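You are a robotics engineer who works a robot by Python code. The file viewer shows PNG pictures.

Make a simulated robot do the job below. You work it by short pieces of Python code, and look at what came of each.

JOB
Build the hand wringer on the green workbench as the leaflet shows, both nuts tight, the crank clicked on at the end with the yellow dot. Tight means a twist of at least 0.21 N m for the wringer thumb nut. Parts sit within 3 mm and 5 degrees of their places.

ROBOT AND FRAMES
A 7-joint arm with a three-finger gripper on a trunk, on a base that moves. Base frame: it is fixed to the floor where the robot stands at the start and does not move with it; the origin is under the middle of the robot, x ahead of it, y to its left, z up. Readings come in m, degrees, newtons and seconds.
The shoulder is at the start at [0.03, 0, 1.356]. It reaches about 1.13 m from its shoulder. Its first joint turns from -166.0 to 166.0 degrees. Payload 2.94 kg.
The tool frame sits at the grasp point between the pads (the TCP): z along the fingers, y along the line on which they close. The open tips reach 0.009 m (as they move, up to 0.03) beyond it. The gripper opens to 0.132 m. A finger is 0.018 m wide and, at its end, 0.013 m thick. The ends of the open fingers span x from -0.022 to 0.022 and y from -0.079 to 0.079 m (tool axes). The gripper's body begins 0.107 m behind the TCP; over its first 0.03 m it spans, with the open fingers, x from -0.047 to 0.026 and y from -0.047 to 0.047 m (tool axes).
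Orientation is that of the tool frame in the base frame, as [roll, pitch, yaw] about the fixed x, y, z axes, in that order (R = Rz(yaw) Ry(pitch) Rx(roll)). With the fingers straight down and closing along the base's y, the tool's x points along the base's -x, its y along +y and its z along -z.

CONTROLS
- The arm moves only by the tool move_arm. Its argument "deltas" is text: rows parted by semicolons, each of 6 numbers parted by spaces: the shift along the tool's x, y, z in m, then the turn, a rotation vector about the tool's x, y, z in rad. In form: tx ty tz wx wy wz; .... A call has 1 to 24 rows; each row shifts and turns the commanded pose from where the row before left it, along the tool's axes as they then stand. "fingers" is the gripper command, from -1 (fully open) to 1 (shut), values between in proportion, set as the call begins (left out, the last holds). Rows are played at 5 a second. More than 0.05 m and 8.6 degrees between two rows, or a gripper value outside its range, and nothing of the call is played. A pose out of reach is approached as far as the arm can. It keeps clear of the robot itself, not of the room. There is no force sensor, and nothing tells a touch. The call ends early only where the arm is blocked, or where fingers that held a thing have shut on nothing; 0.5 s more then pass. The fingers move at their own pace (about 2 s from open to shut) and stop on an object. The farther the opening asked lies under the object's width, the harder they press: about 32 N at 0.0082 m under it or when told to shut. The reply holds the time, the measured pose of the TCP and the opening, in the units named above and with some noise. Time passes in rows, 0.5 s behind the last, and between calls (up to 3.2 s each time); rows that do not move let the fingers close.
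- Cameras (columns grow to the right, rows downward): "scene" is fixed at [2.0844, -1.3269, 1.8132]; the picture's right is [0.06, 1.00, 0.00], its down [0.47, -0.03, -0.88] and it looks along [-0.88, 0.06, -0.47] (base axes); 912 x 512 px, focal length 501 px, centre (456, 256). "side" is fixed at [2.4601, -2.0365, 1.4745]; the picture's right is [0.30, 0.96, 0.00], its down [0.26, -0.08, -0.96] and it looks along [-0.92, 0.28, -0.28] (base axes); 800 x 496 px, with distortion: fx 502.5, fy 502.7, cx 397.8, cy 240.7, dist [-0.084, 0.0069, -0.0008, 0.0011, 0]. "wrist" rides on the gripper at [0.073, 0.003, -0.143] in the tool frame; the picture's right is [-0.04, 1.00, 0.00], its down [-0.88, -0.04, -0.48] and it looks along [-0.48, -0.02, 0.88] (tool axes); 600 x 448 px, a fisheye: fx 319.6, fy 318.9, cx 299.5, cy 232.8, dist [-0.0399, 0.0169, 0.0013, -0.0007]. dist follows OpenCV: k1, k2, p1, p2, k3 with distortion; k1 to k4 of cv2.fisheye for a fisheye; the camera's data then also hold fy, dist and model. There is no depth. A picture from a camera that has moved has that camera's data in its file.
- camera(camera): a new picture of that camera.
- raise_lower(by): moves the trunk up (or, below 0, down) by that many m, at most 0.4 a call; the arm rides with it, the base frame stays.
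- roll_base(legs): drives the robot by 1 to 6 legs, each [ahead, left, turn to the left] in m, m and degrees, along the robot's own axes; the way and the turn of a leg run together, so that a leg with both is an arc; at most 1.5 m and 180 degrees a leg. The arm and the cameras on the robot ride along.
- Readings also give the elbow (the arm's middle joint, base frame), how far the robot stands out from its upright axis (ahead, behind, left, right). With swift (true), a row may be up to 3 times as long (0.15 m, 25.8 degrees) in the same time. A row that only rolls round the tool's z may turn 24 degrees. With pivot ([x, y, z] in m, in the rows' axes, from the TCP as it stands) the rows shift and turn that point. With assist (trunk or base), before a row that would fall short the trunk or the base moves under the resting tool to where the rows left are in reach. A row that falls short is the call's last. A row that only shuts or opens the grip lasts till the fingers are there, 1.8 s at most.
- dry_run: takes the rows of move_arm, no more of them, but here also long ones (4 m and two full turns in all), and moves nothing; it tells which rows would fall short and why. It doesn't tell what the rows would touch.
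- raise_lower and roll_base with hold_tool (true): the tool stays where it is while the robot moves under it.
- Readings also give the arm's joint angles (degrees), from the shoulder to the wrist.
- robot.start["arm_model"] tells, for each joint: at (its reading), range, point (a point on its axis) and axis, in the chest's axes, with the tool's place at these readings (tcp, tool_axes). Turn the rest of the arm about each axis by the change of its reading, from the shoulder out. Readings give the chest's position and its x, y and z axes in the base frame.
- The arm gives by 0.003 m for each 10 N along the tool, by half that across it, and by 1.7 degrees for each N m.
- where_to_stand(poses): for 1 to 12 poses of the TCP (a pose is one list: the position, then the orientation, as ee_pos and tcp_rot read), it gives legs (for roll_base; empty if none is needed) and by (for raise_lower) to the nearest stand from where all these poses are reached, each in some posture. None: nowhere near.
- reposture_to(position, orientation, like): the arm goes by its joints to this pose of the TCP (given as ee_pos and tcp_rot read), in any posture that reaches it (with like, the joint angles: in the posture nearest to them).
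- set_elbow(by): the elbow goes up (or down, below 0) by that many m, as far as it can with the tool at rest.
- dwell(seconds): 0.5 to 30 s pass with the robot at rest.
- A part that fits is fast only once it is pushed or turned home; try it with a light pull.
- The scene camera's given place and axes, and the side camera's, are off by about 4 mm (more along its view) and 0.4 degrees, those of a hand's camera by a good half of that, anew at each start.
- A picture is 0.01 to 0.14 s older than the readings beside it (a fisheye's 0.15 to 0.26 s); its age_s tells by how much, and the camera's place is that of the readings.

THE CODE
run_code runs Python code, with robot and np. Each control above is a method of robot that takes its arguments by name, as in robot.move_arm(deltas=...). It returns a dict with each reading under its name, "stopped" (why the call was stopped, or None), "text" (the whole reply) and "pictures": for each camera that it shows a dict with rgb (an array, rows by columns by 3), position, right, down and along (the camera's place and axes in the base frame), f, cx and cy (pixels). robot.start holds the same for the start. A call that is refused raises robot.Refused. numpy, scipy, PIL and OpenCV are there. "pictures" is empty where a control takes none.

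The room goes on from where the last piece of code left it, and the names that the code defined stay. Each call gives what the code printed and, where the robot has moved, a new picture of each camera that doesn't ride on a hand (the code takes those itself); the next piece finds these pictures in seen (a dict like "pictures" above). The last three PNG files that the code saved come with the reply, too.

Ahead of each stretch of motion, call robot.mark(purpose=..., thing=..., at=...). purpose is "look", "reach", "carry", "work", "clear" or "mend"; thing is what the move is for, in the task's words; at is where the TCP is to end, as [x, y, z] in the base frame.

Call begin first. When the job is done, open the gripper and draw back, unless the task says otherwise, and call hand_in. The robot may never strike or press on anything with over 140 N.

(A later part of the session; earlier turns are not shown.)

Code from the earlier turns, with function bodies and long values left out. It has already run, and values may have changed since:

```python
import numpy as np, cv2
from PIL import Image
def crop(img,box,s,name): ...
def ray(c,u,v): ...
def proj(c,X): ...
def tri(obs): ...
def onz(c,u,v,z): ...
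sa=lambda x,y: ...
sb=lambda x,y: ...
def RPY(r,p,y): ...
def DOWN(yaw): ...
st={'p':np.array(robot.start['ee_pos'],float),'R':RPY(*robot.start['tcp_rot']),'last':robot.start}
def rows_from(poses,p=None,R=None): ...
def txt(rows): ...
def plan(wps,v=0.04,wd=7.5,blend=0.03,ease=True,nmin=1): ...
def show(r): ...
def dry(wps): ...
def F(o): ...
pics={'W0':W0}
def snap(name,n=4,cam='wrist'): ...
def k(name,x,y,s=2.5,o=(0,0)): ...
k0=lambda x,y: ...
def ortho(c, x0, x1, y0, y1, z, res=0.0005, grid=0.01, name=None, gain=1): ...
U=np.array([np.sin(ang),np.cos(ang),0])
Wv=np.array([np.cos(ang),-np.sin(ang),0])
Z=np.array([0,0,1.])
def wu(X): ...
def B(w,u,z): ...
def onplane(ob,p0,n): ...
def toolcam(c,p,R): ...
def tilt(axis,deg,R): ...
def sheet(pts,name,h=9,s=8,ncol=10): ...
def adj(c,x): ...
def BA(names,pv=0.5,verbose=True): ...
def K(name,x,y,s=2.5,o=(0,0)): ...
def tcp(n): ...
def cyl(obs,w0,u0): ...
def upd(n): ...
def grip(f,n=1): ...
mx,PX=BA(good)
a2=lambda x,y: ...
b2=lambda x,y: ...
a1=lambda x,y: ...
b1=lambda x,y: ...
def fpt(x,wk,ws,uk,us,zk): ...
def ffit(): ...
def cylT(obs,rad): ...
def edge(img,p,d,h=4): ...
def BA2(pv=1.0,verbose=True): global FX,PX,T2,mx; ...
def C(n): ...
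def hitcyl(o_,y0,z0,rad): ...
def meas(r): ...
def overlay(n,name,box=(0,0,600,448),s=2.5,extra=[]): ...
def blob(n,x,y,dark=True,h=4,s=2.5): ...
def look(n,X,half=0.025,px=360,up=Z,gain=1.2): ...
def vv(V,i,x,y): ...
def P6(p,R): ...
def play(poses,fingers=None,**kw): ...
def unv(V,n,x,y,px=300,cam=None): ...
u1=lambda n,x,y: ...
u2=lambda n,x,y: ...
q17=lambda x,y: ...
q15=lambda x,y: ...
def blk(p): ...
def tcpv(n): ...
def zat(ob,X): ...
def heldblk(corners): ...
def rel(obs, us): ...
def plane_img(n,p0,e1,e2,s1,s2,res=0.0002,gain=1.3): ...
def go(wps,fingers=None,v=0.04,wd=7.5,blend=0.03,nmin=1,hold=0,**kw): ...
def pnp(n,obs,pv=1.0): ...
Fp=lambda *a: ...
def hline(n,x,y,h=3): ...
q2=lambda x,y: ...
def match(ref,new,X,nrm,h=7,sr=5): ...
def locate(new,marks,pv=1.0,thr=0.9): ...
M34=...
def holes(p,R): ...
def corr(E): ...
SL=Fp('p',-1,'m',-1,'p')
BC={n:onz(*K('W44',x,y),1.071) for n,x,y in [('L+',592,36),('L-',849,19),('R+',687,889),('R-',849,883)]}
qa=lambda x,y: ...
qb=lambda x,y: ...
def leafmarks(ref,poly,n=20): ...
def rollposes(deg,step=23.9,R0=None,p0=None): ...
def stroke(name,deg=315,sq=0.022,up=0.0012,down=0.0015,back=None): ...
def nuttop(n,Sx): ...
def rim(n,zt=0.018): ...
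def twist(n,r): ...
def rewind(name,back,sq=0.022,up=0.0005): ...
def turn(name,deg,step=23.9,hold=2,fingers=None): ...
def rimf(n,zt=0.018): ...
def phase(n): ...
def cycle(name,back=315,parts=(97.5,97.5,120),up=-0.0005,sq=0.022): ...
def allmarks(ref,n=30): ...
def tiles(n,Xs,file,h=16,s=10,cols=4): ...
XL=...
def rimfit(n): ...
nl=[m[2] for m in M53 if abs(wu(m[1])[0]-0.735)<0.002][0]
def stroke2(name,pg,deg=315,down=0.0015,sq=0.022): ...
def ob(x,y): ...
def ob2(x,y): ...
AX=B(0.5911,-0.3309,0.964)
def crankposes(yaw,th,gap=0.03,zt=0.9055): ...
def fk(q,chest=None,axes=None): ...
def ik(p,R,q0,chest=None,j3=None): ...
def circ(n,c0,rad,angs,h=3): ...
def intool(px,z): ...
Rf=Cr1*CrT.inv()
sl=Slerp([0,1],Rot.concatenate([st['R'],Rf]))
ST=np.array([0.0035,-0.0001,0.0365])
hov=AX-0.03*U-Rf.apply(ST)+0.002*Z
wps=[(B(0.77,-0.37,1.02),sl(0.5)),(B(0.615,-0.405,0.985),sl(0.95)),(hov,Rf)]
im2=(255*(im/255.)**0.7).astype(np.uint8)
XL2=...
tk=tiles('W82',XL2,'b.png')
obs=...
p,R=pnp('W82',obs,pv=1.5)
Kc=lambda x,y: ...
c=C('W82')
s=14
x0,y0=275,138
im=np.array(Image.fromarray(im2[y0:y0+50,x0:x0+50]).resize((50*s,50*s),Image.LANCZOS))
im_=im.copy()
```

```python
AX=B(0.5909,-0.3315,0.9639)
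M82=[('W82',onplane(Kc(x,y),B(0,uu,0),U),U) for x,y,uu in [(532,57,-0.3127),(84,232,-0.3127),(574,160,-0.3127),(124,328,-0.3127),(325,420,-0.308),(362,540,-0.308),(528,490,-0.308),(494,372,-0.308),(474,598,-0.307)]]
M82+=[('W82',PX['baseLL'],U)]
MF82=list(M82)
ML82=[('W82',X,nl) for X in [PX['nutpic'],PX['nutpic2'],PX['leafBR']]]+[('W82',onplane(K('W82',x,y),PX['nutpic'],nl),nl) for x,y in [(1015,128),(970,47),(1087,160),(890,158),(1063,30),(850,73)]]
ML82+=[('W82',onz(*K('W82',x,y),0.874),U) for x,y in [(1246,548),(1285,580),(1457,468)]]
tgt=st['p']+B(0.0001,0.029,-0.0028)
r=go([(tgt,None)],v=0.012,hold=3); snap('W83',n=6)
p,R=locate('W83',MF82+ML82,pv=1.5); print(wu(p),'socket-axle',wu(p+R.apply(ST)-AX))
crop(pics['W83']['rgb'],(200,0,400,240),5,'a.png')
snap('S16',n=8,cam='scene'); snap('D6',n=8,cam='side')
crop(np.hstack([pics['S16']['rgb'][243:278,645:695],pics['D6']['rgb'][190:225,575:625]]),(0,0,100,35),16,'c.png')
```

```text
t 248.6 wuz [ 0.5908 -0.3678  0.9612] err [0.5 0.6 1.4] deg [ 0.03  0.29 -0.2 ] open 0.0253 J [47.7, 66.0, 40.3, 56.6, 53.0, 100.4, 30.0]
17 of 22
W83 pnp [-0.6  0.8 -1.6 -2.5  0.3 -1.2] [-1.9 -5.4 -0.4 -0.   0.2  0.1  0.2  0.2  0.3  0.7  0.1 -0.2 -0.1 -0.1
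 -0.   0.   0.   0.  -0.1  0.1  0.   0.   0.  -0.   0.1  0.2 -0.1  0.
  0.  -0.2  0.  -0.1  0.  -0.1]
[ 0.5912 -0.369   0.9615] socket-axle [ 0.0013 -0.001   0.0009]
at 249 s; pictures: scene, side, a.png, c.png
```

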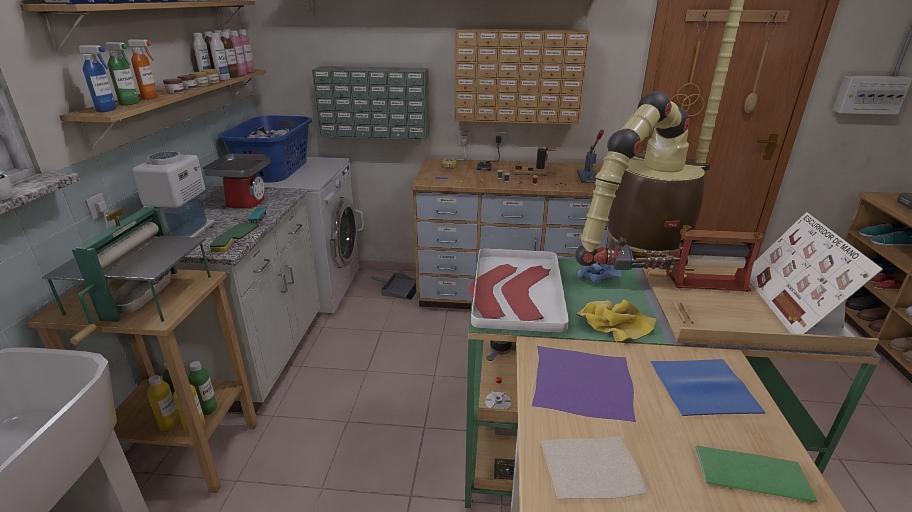

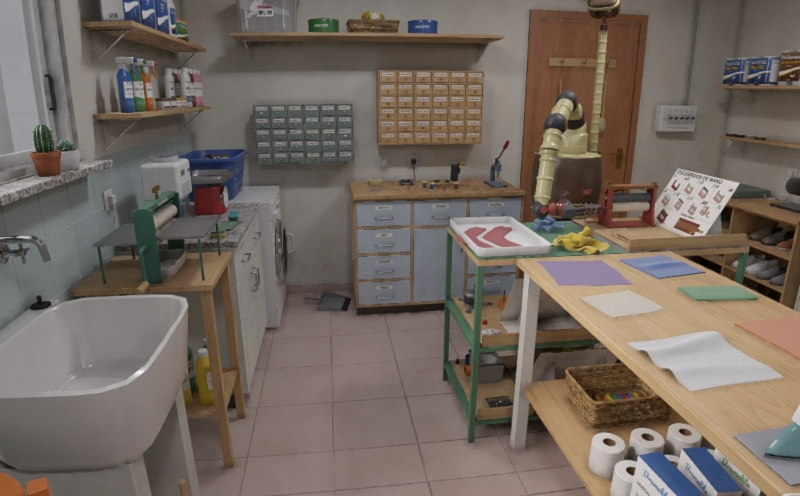

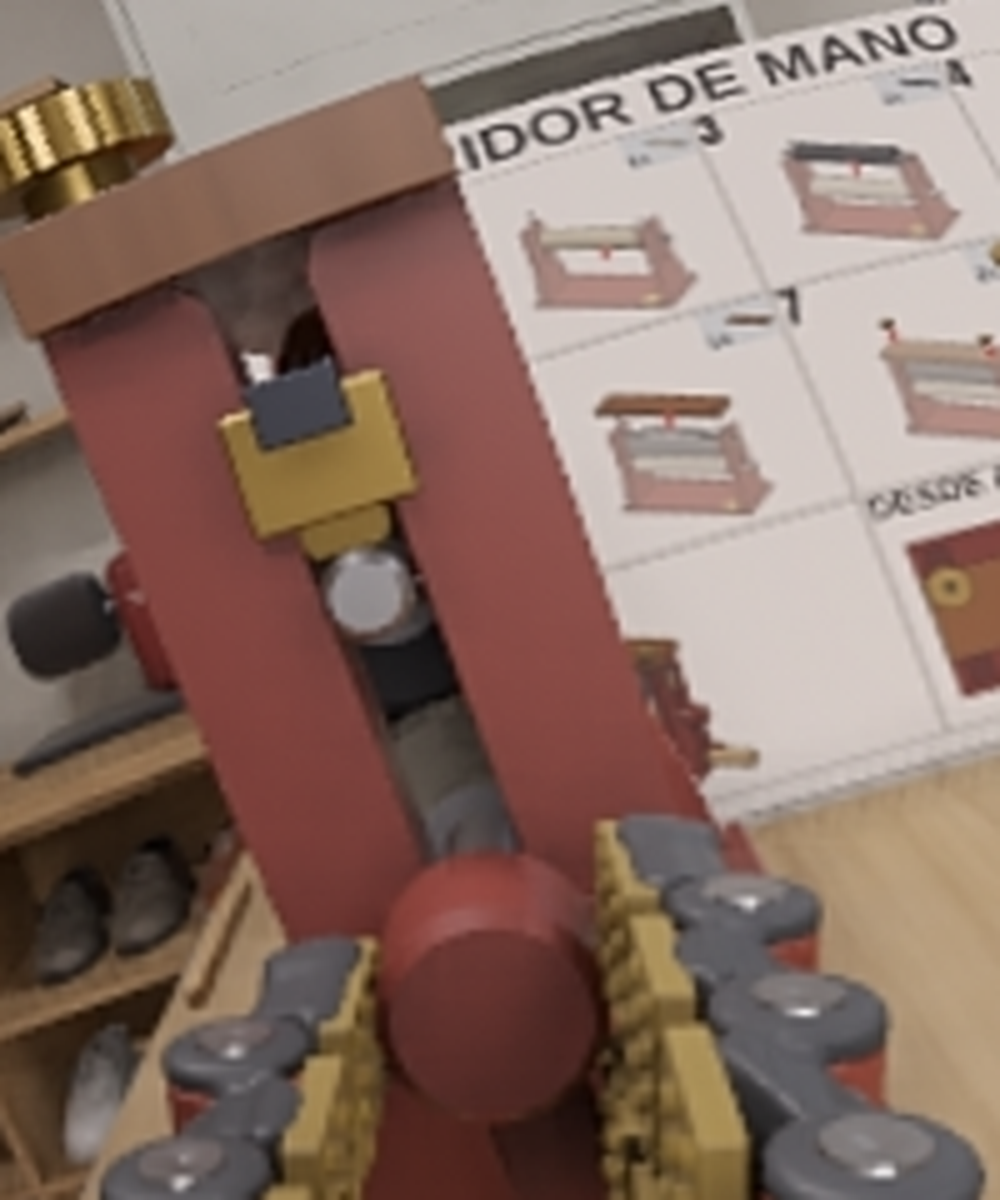

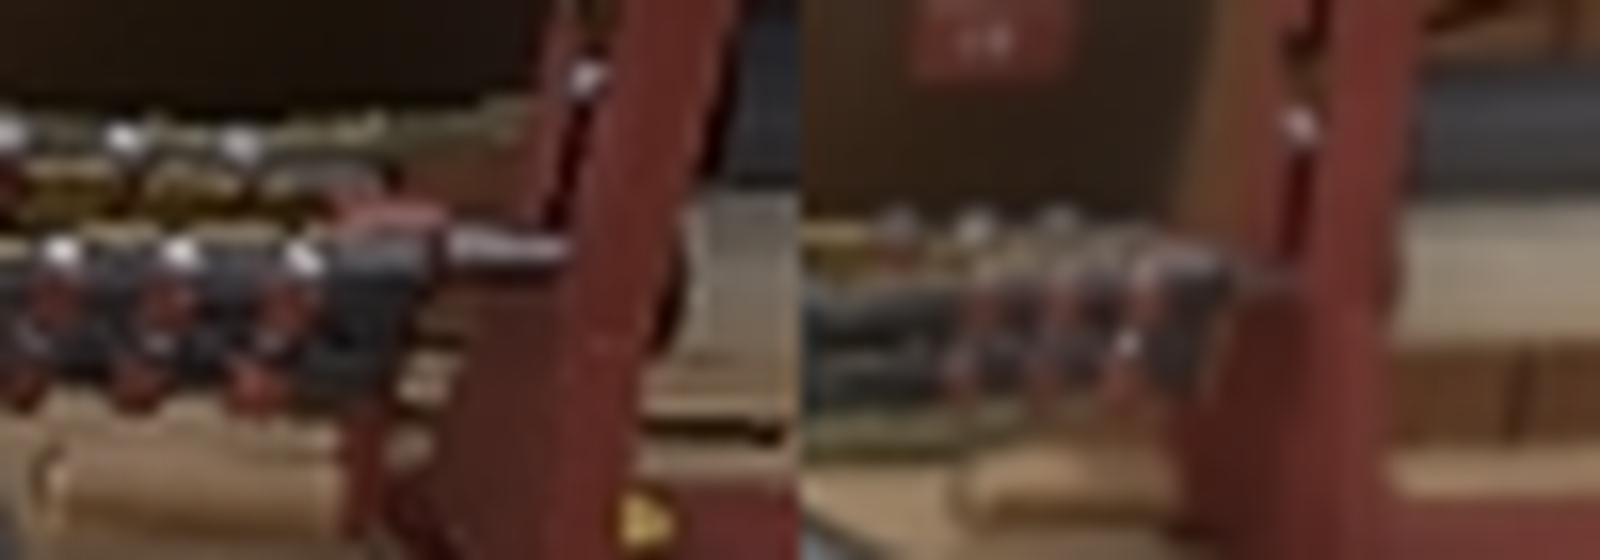

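```python
MF82=MF82[1:]
def status(n,scene=True):
    snap(n,n=6); p,R=locate(n,MF82+ML82,pv=1.5); print(n,'tcp',wu(p),'cmd',wu(st['p']),'read',wu(tcp(n)[0]),'socket-axle',wu(p+R.apply(ST)-AX))
    crop(np.hstack([pics[x]['rgb'][90:380,230:390] for x in ['W83',n]]),(0,0,320,290),4.5,'a.png')
    if scene:
        snap('S'+n,n=8,cam='scene'); crop(np.vstack([pics[x]['rgb'][235:295,640:770] for x in ['S16','S'+n]]),(0,0,130,120),10,'b.png')
    return p,R
p1=st['p']+B(-0.0011,0,-0.0008)
ps=[(p1,st['R']),(p1,st['R'])]+[(p1+x*U,st['R']) for x in (0.002,0.004,0.0065,0.009,0.009,0.009)]
r=play(ps); status('W84');
```

```text
t 250.3 wuz [ 0.589  -0.3611  0.9598] err [-0.2 -1.7  0.8] deg [ 0.23  0.19 -0.53] open 0.0253 J [47.3, 65.5, 41.0, 57.3, 53.6, 99.9, 29.3]
15 of 21
W84 pnp [-1.  -0.8 -0.4 -1.1  3.5 -1.1] [ 0.1 -0.  -0.   0.1 -0.1  0.7  0.  -0.2 -0.2 -0.  -0.1 -0.   0.1 -0.
 -0.1  0.2  0.1  0.   0.  -0.1  0.1  0.1 -0.1  0.  -0.  -0.1  0.2 -0.1
  0.1 -0.1]
W84 tcp [ 0.5899 -0.3607  0.9607] cmd [ 0.5892 -0.3594  0.959 ] read [ 0.5901 -0.3606  0.9598] socket-axle [0.0002 0.0073 0.0002]
at 250 s; pictures: scene, side, a.png, b.png
```

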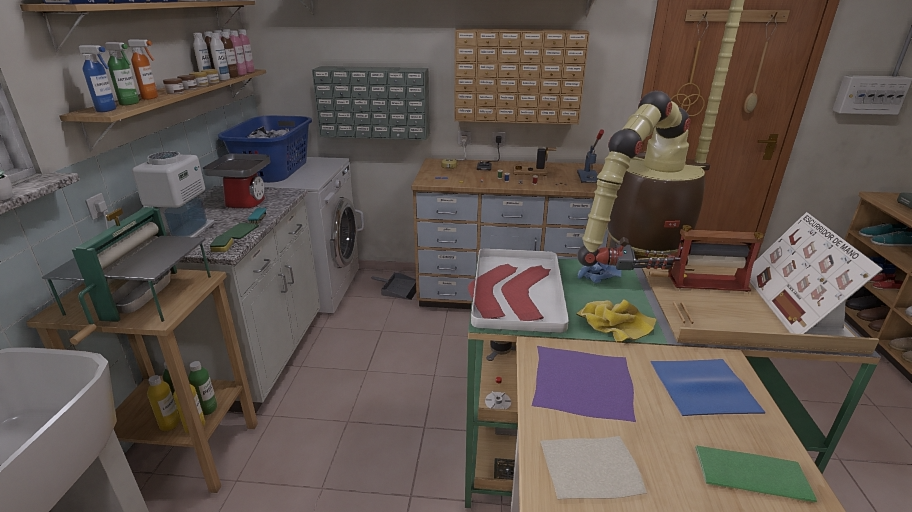

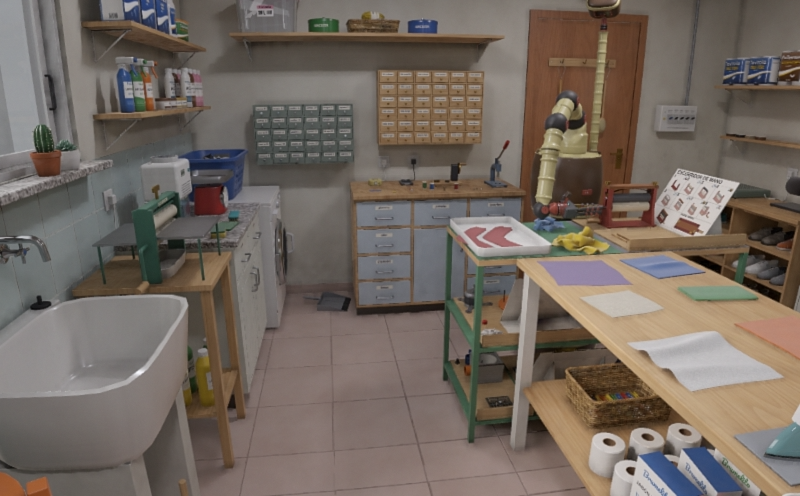

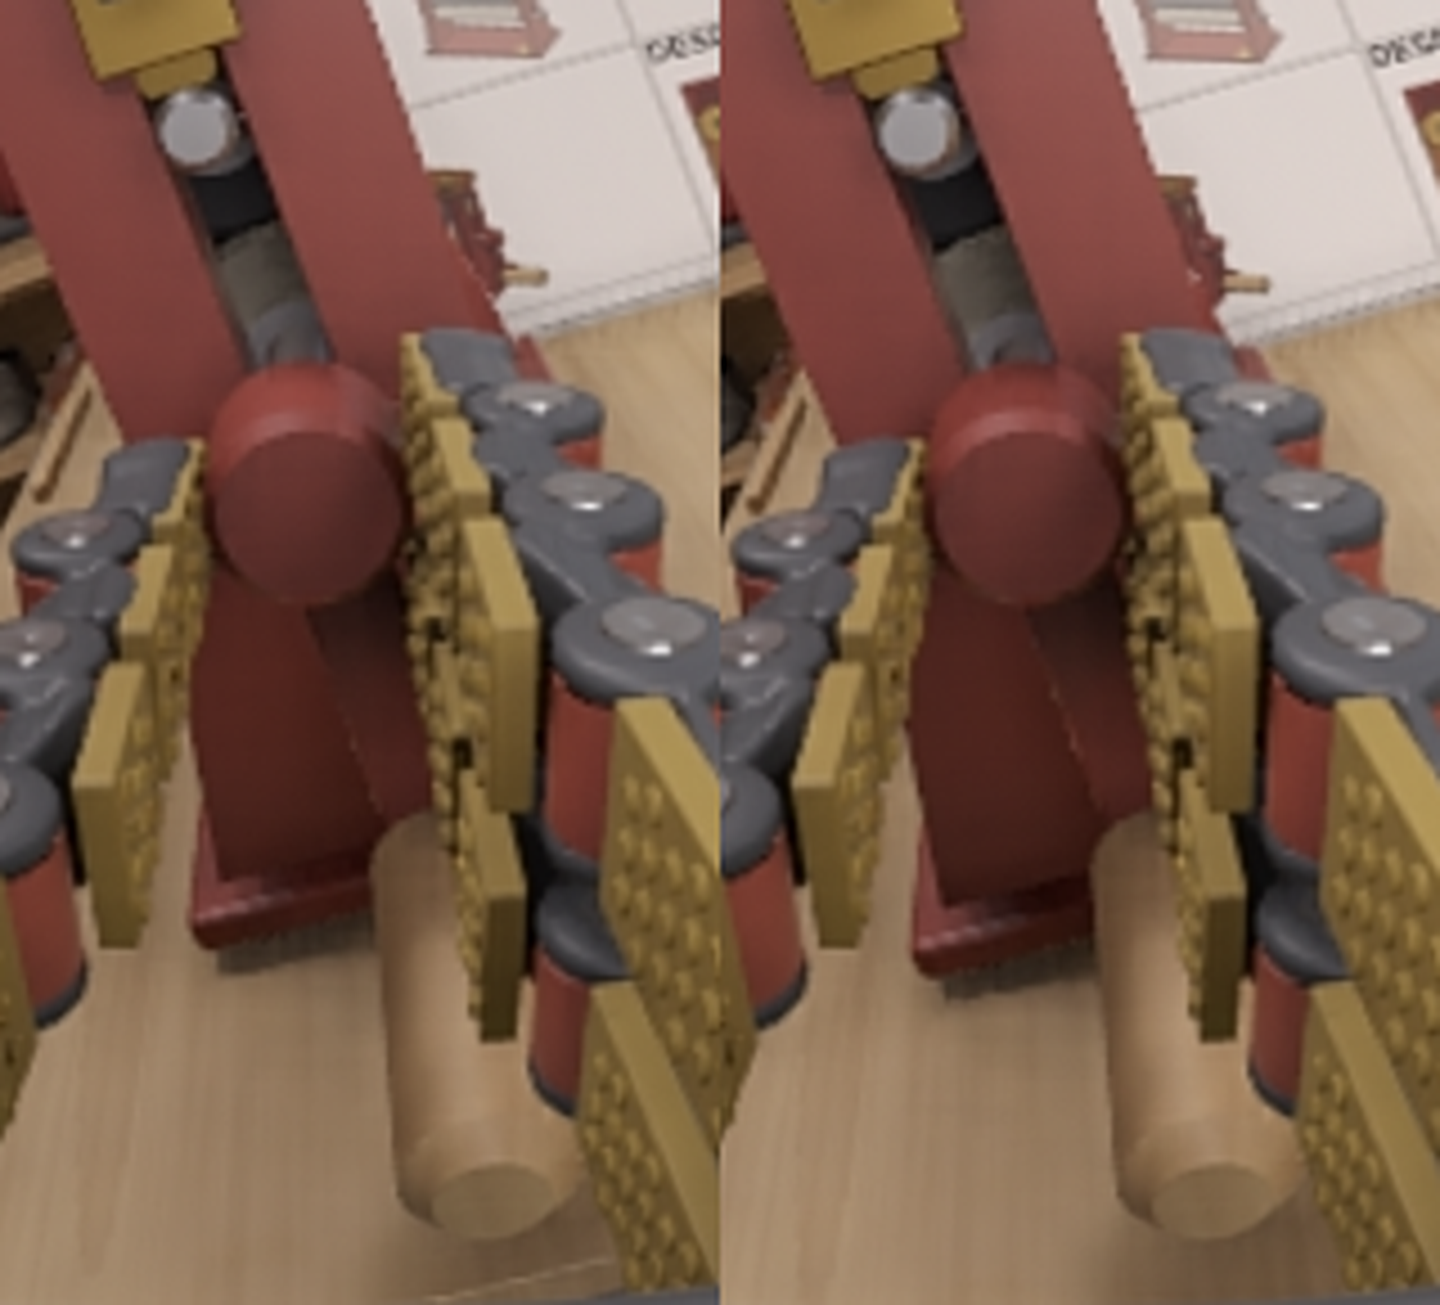

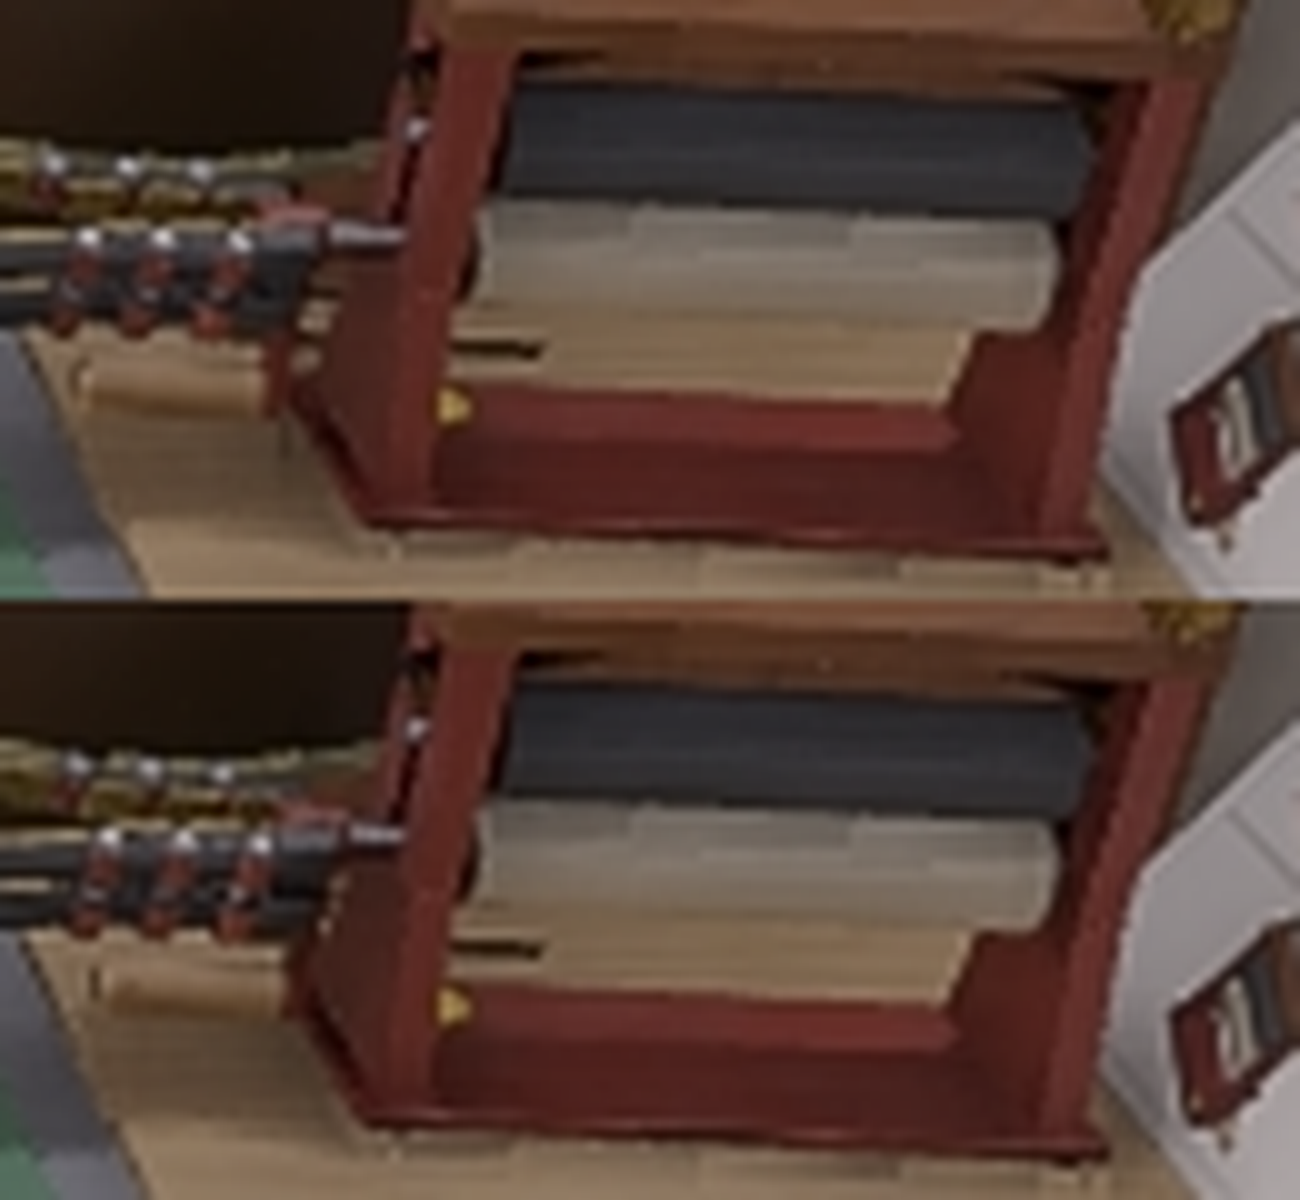

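```python
e1=Wv-(Wv@nl)*nl; e1/=np.linalg.norm(e1); e2=np.cross(nl,e1); e2*= -np.sign(e2[2])
o_=PX['nutpic']-0.02*e1-0.03*e2
ims=[plane_img(n,o_,e1,e2,0.21,0.08,res=0.00014,gain=1.1) for n in ['W77','W78','W46']]
Image.fromarray(np.vstack(ims)).save('a.png')
```

```text
at 250 s; pictures: a.png
```

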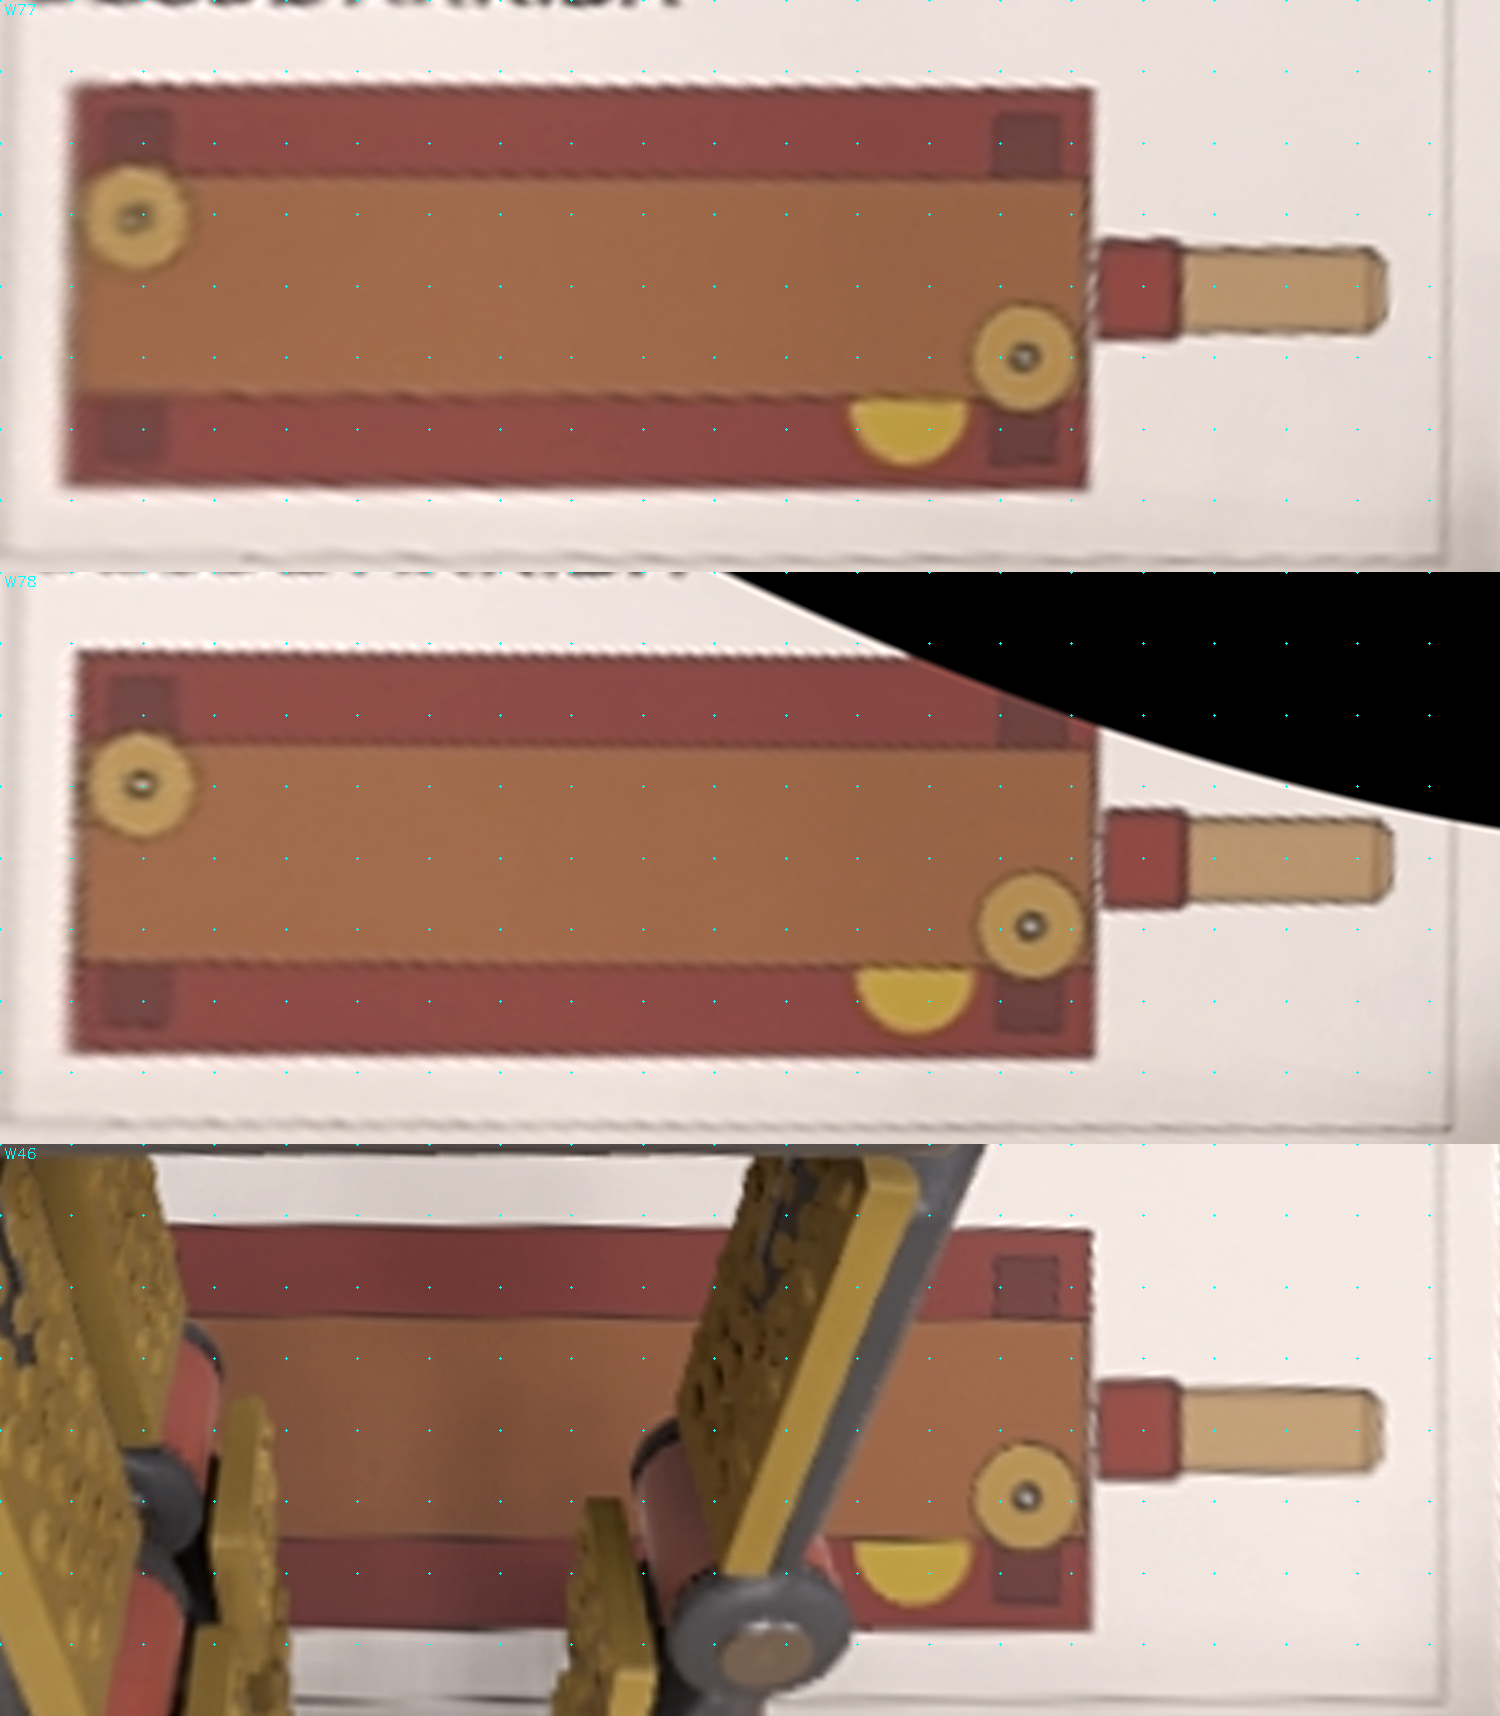

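```python
p1=st['p'].copy(); HOME=p1+0.0086*U
robot.mark(purpose='work',thing='crank',at=list(HOME))
ps=[(p1+x*U,st['R']) for x in (0.002,0.0045,0.007,0.009,0.011,0.0126,0.0126,0.0126)]
r=play(ps); status('W85');
```

```text
t 252.0 wuz [ 0.5896 -0.3528  0.9607] err [ 0.4 -6.   1.7] deg [ 0.2   0.09 -0.43] open 0.0253 J [46.4, 64.9, 41.4, 58.1, 54.3, 99.2, 28.9]
16 of 21
W85 pnp [-0.2 -0.1 -0.3 -2.5  1.9 -2.1] [ 0.1  0.2  0.  -0.2 -0.1  0.1  0.2  0.4 -0.3 -0.3 -0.1  0.1 -0.  -0.
 -0.   0.1 -0.1 -0.   0.1  0.1  0.1 -0.1  0.   0.  -0.1  0.   0.  -0.1
  0.3 -0.1 -0.1 -0.1]
W85 tcp [ 0.59   -0.3522  0.9609] cmd [ 0.5892 -0.3468  0.959 ] read [ 0.5899 -0.3518  0.961 ] socket-axle [0.0003 0.0158 0.0004]
at 252 s; pictures: scene, side, a.png, b.png
```

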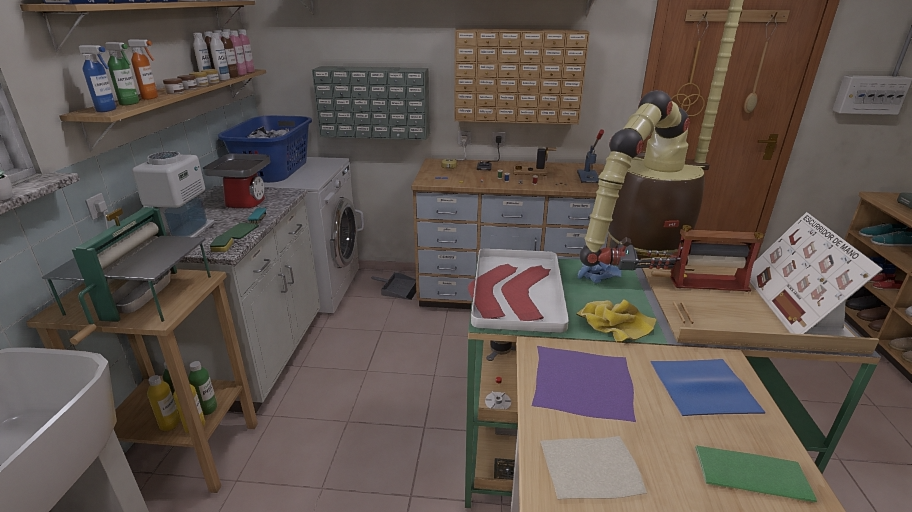

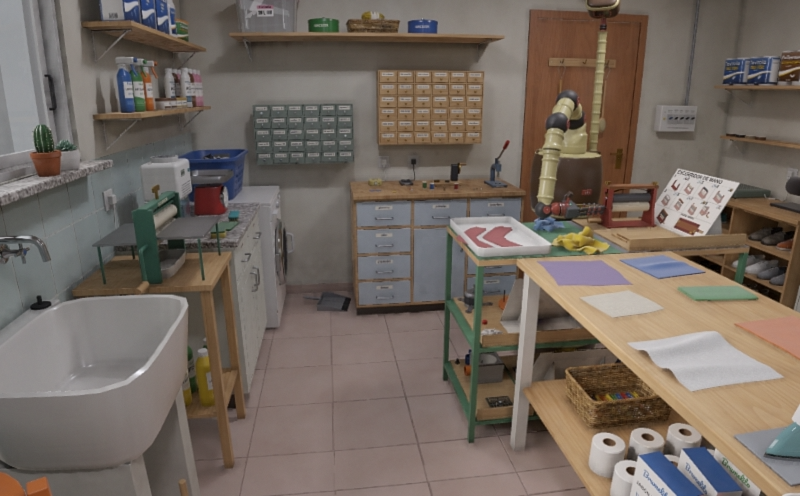

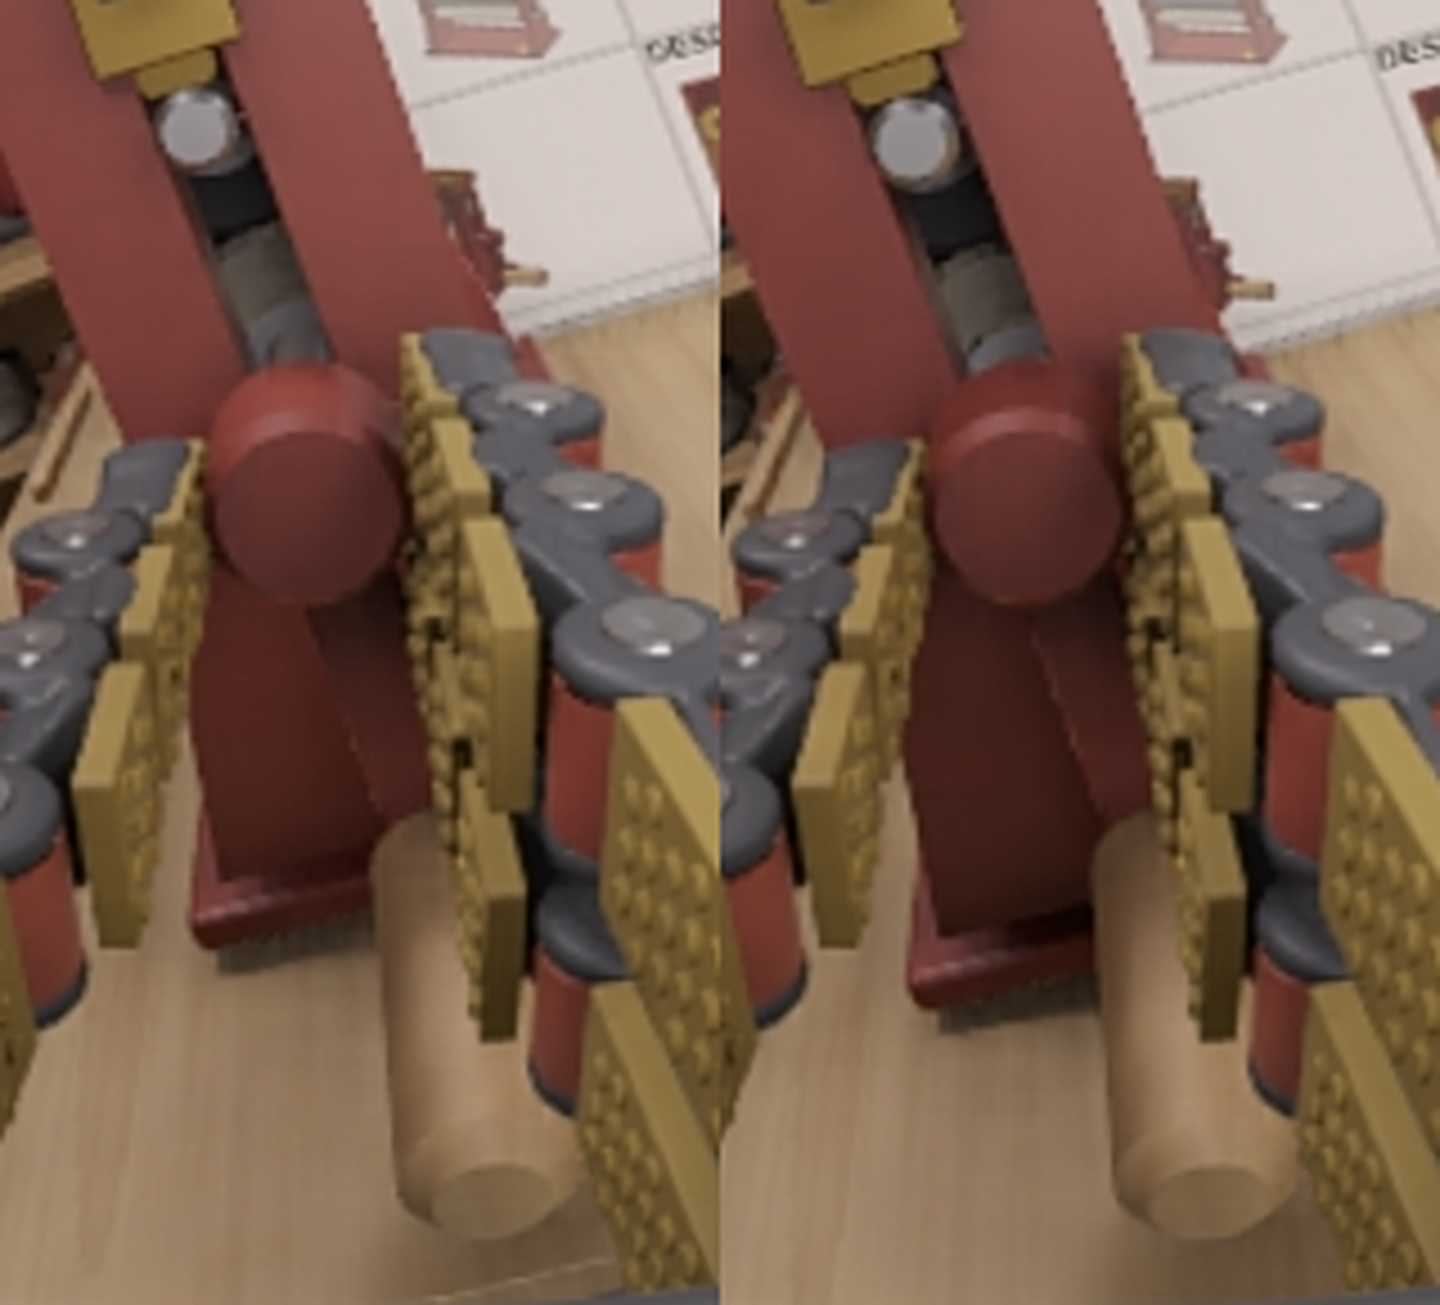

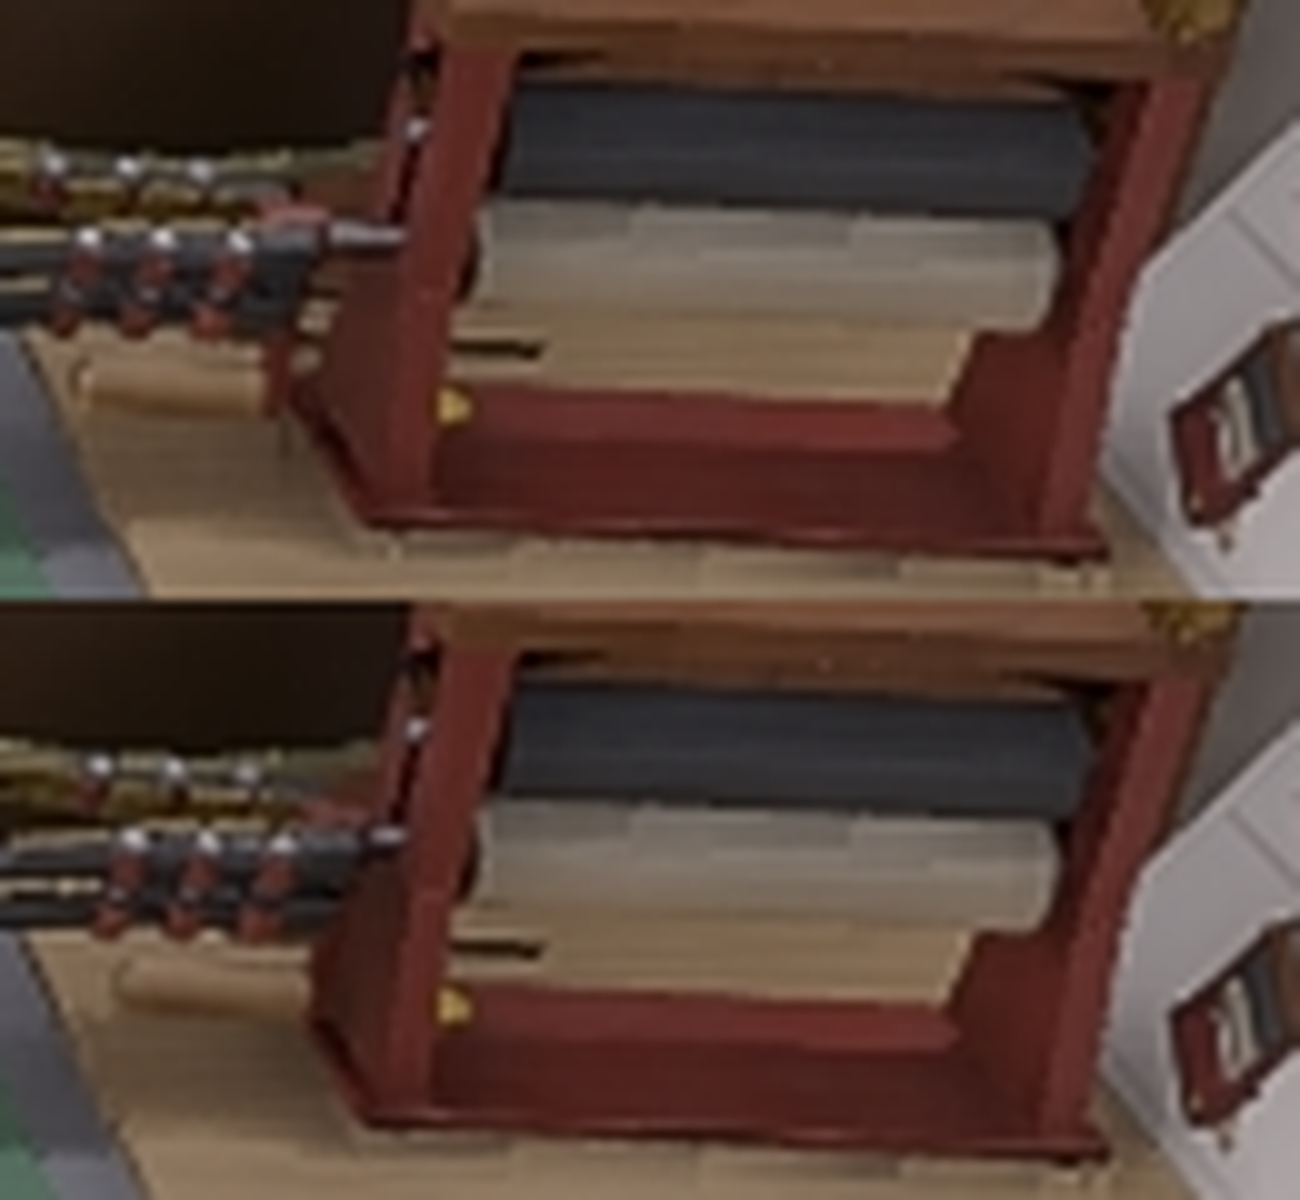

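```python
ps=[(HOME+x*U,st['R']) for x in (0.0053,0.0066,0.0066,0.0066)]
r=play(ps); pA,_=status('W86',scene=False)
ps=[(HOME+x*U,st['R']) for x in (0.004,0.001,-0.001,-0.0023,-0.0023,-0.0023)]
r=play(ps); pB,_=status('W87'); print('moved back by',wu(pB-pA))
```

```text
t 252.9 wuz [ 0.59   -0.3515  0.9601] err [ 0.8 -7.3  1.1] deg [ 0.2   0.09 -0.33] open 0.0253 J [46.2, 64.8, 41.5, 58.2, 54.4, 99.1, 28.9]
16 of 21
W86 pnp [-1.   0.  -0.3 -1.4  2.2 -1.6] [-0.   0.2  0.  -0.1 -0.1 -0.   0.4  0.5 -0.3 -0.3  0.   0.1 -0.   0.1
 -0.   0.  -0.1  0.1  0.1  0.1  0.  -0.1  0.1  0.1 -0.  -0.1  0.  -0.1
  0.2 -0.1 -0.1 -0.1]
W86 tcp [ 0.5899 -0.3515  0.9609] cmd [ 0.5892 -0.3442  0.959 ] read [ 0.5906 -0.3512  0.9608] socket-axle [0.0002 0.0165 0.0004]
t 254.2 wuz [ 0.5899 -0.3516  0.9601] err [0.7 1.5 1.1] deg [ 0.23  0.09 -0.23] open 0.0253 J [46.6, 65.1, 41.3, 58.0, 54.1, 99.5, 29.0]
16 of 21
W87 pnp [-0.9 -0.  -0.3 -1.4  2.  -1.8] [-0.   0.4  0.  -0.1  0.  -0.   0.1  0.4 -0.3 -0.3 -0.1  0.1 -0.  -0.
  0.   0.1 -0.1  0.   0.1 -0.   0.1 -0.   0.   0.1 -0.  -0.  -0.1 -0.1
  0.1 -0.1  0.  -0.1]
W87 tcp [ 0.59   -0.3515  0.9609] cmd [ 0.5892 -0.3531  0.959 ] read [ 0.5905 -0.3512  0.9607] socket-axle [0.0002 0.0165 0.0004]
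moved back by [ 0. -0.  0.]
at 254 s; pictures: scene, side, a.png, b.png
```

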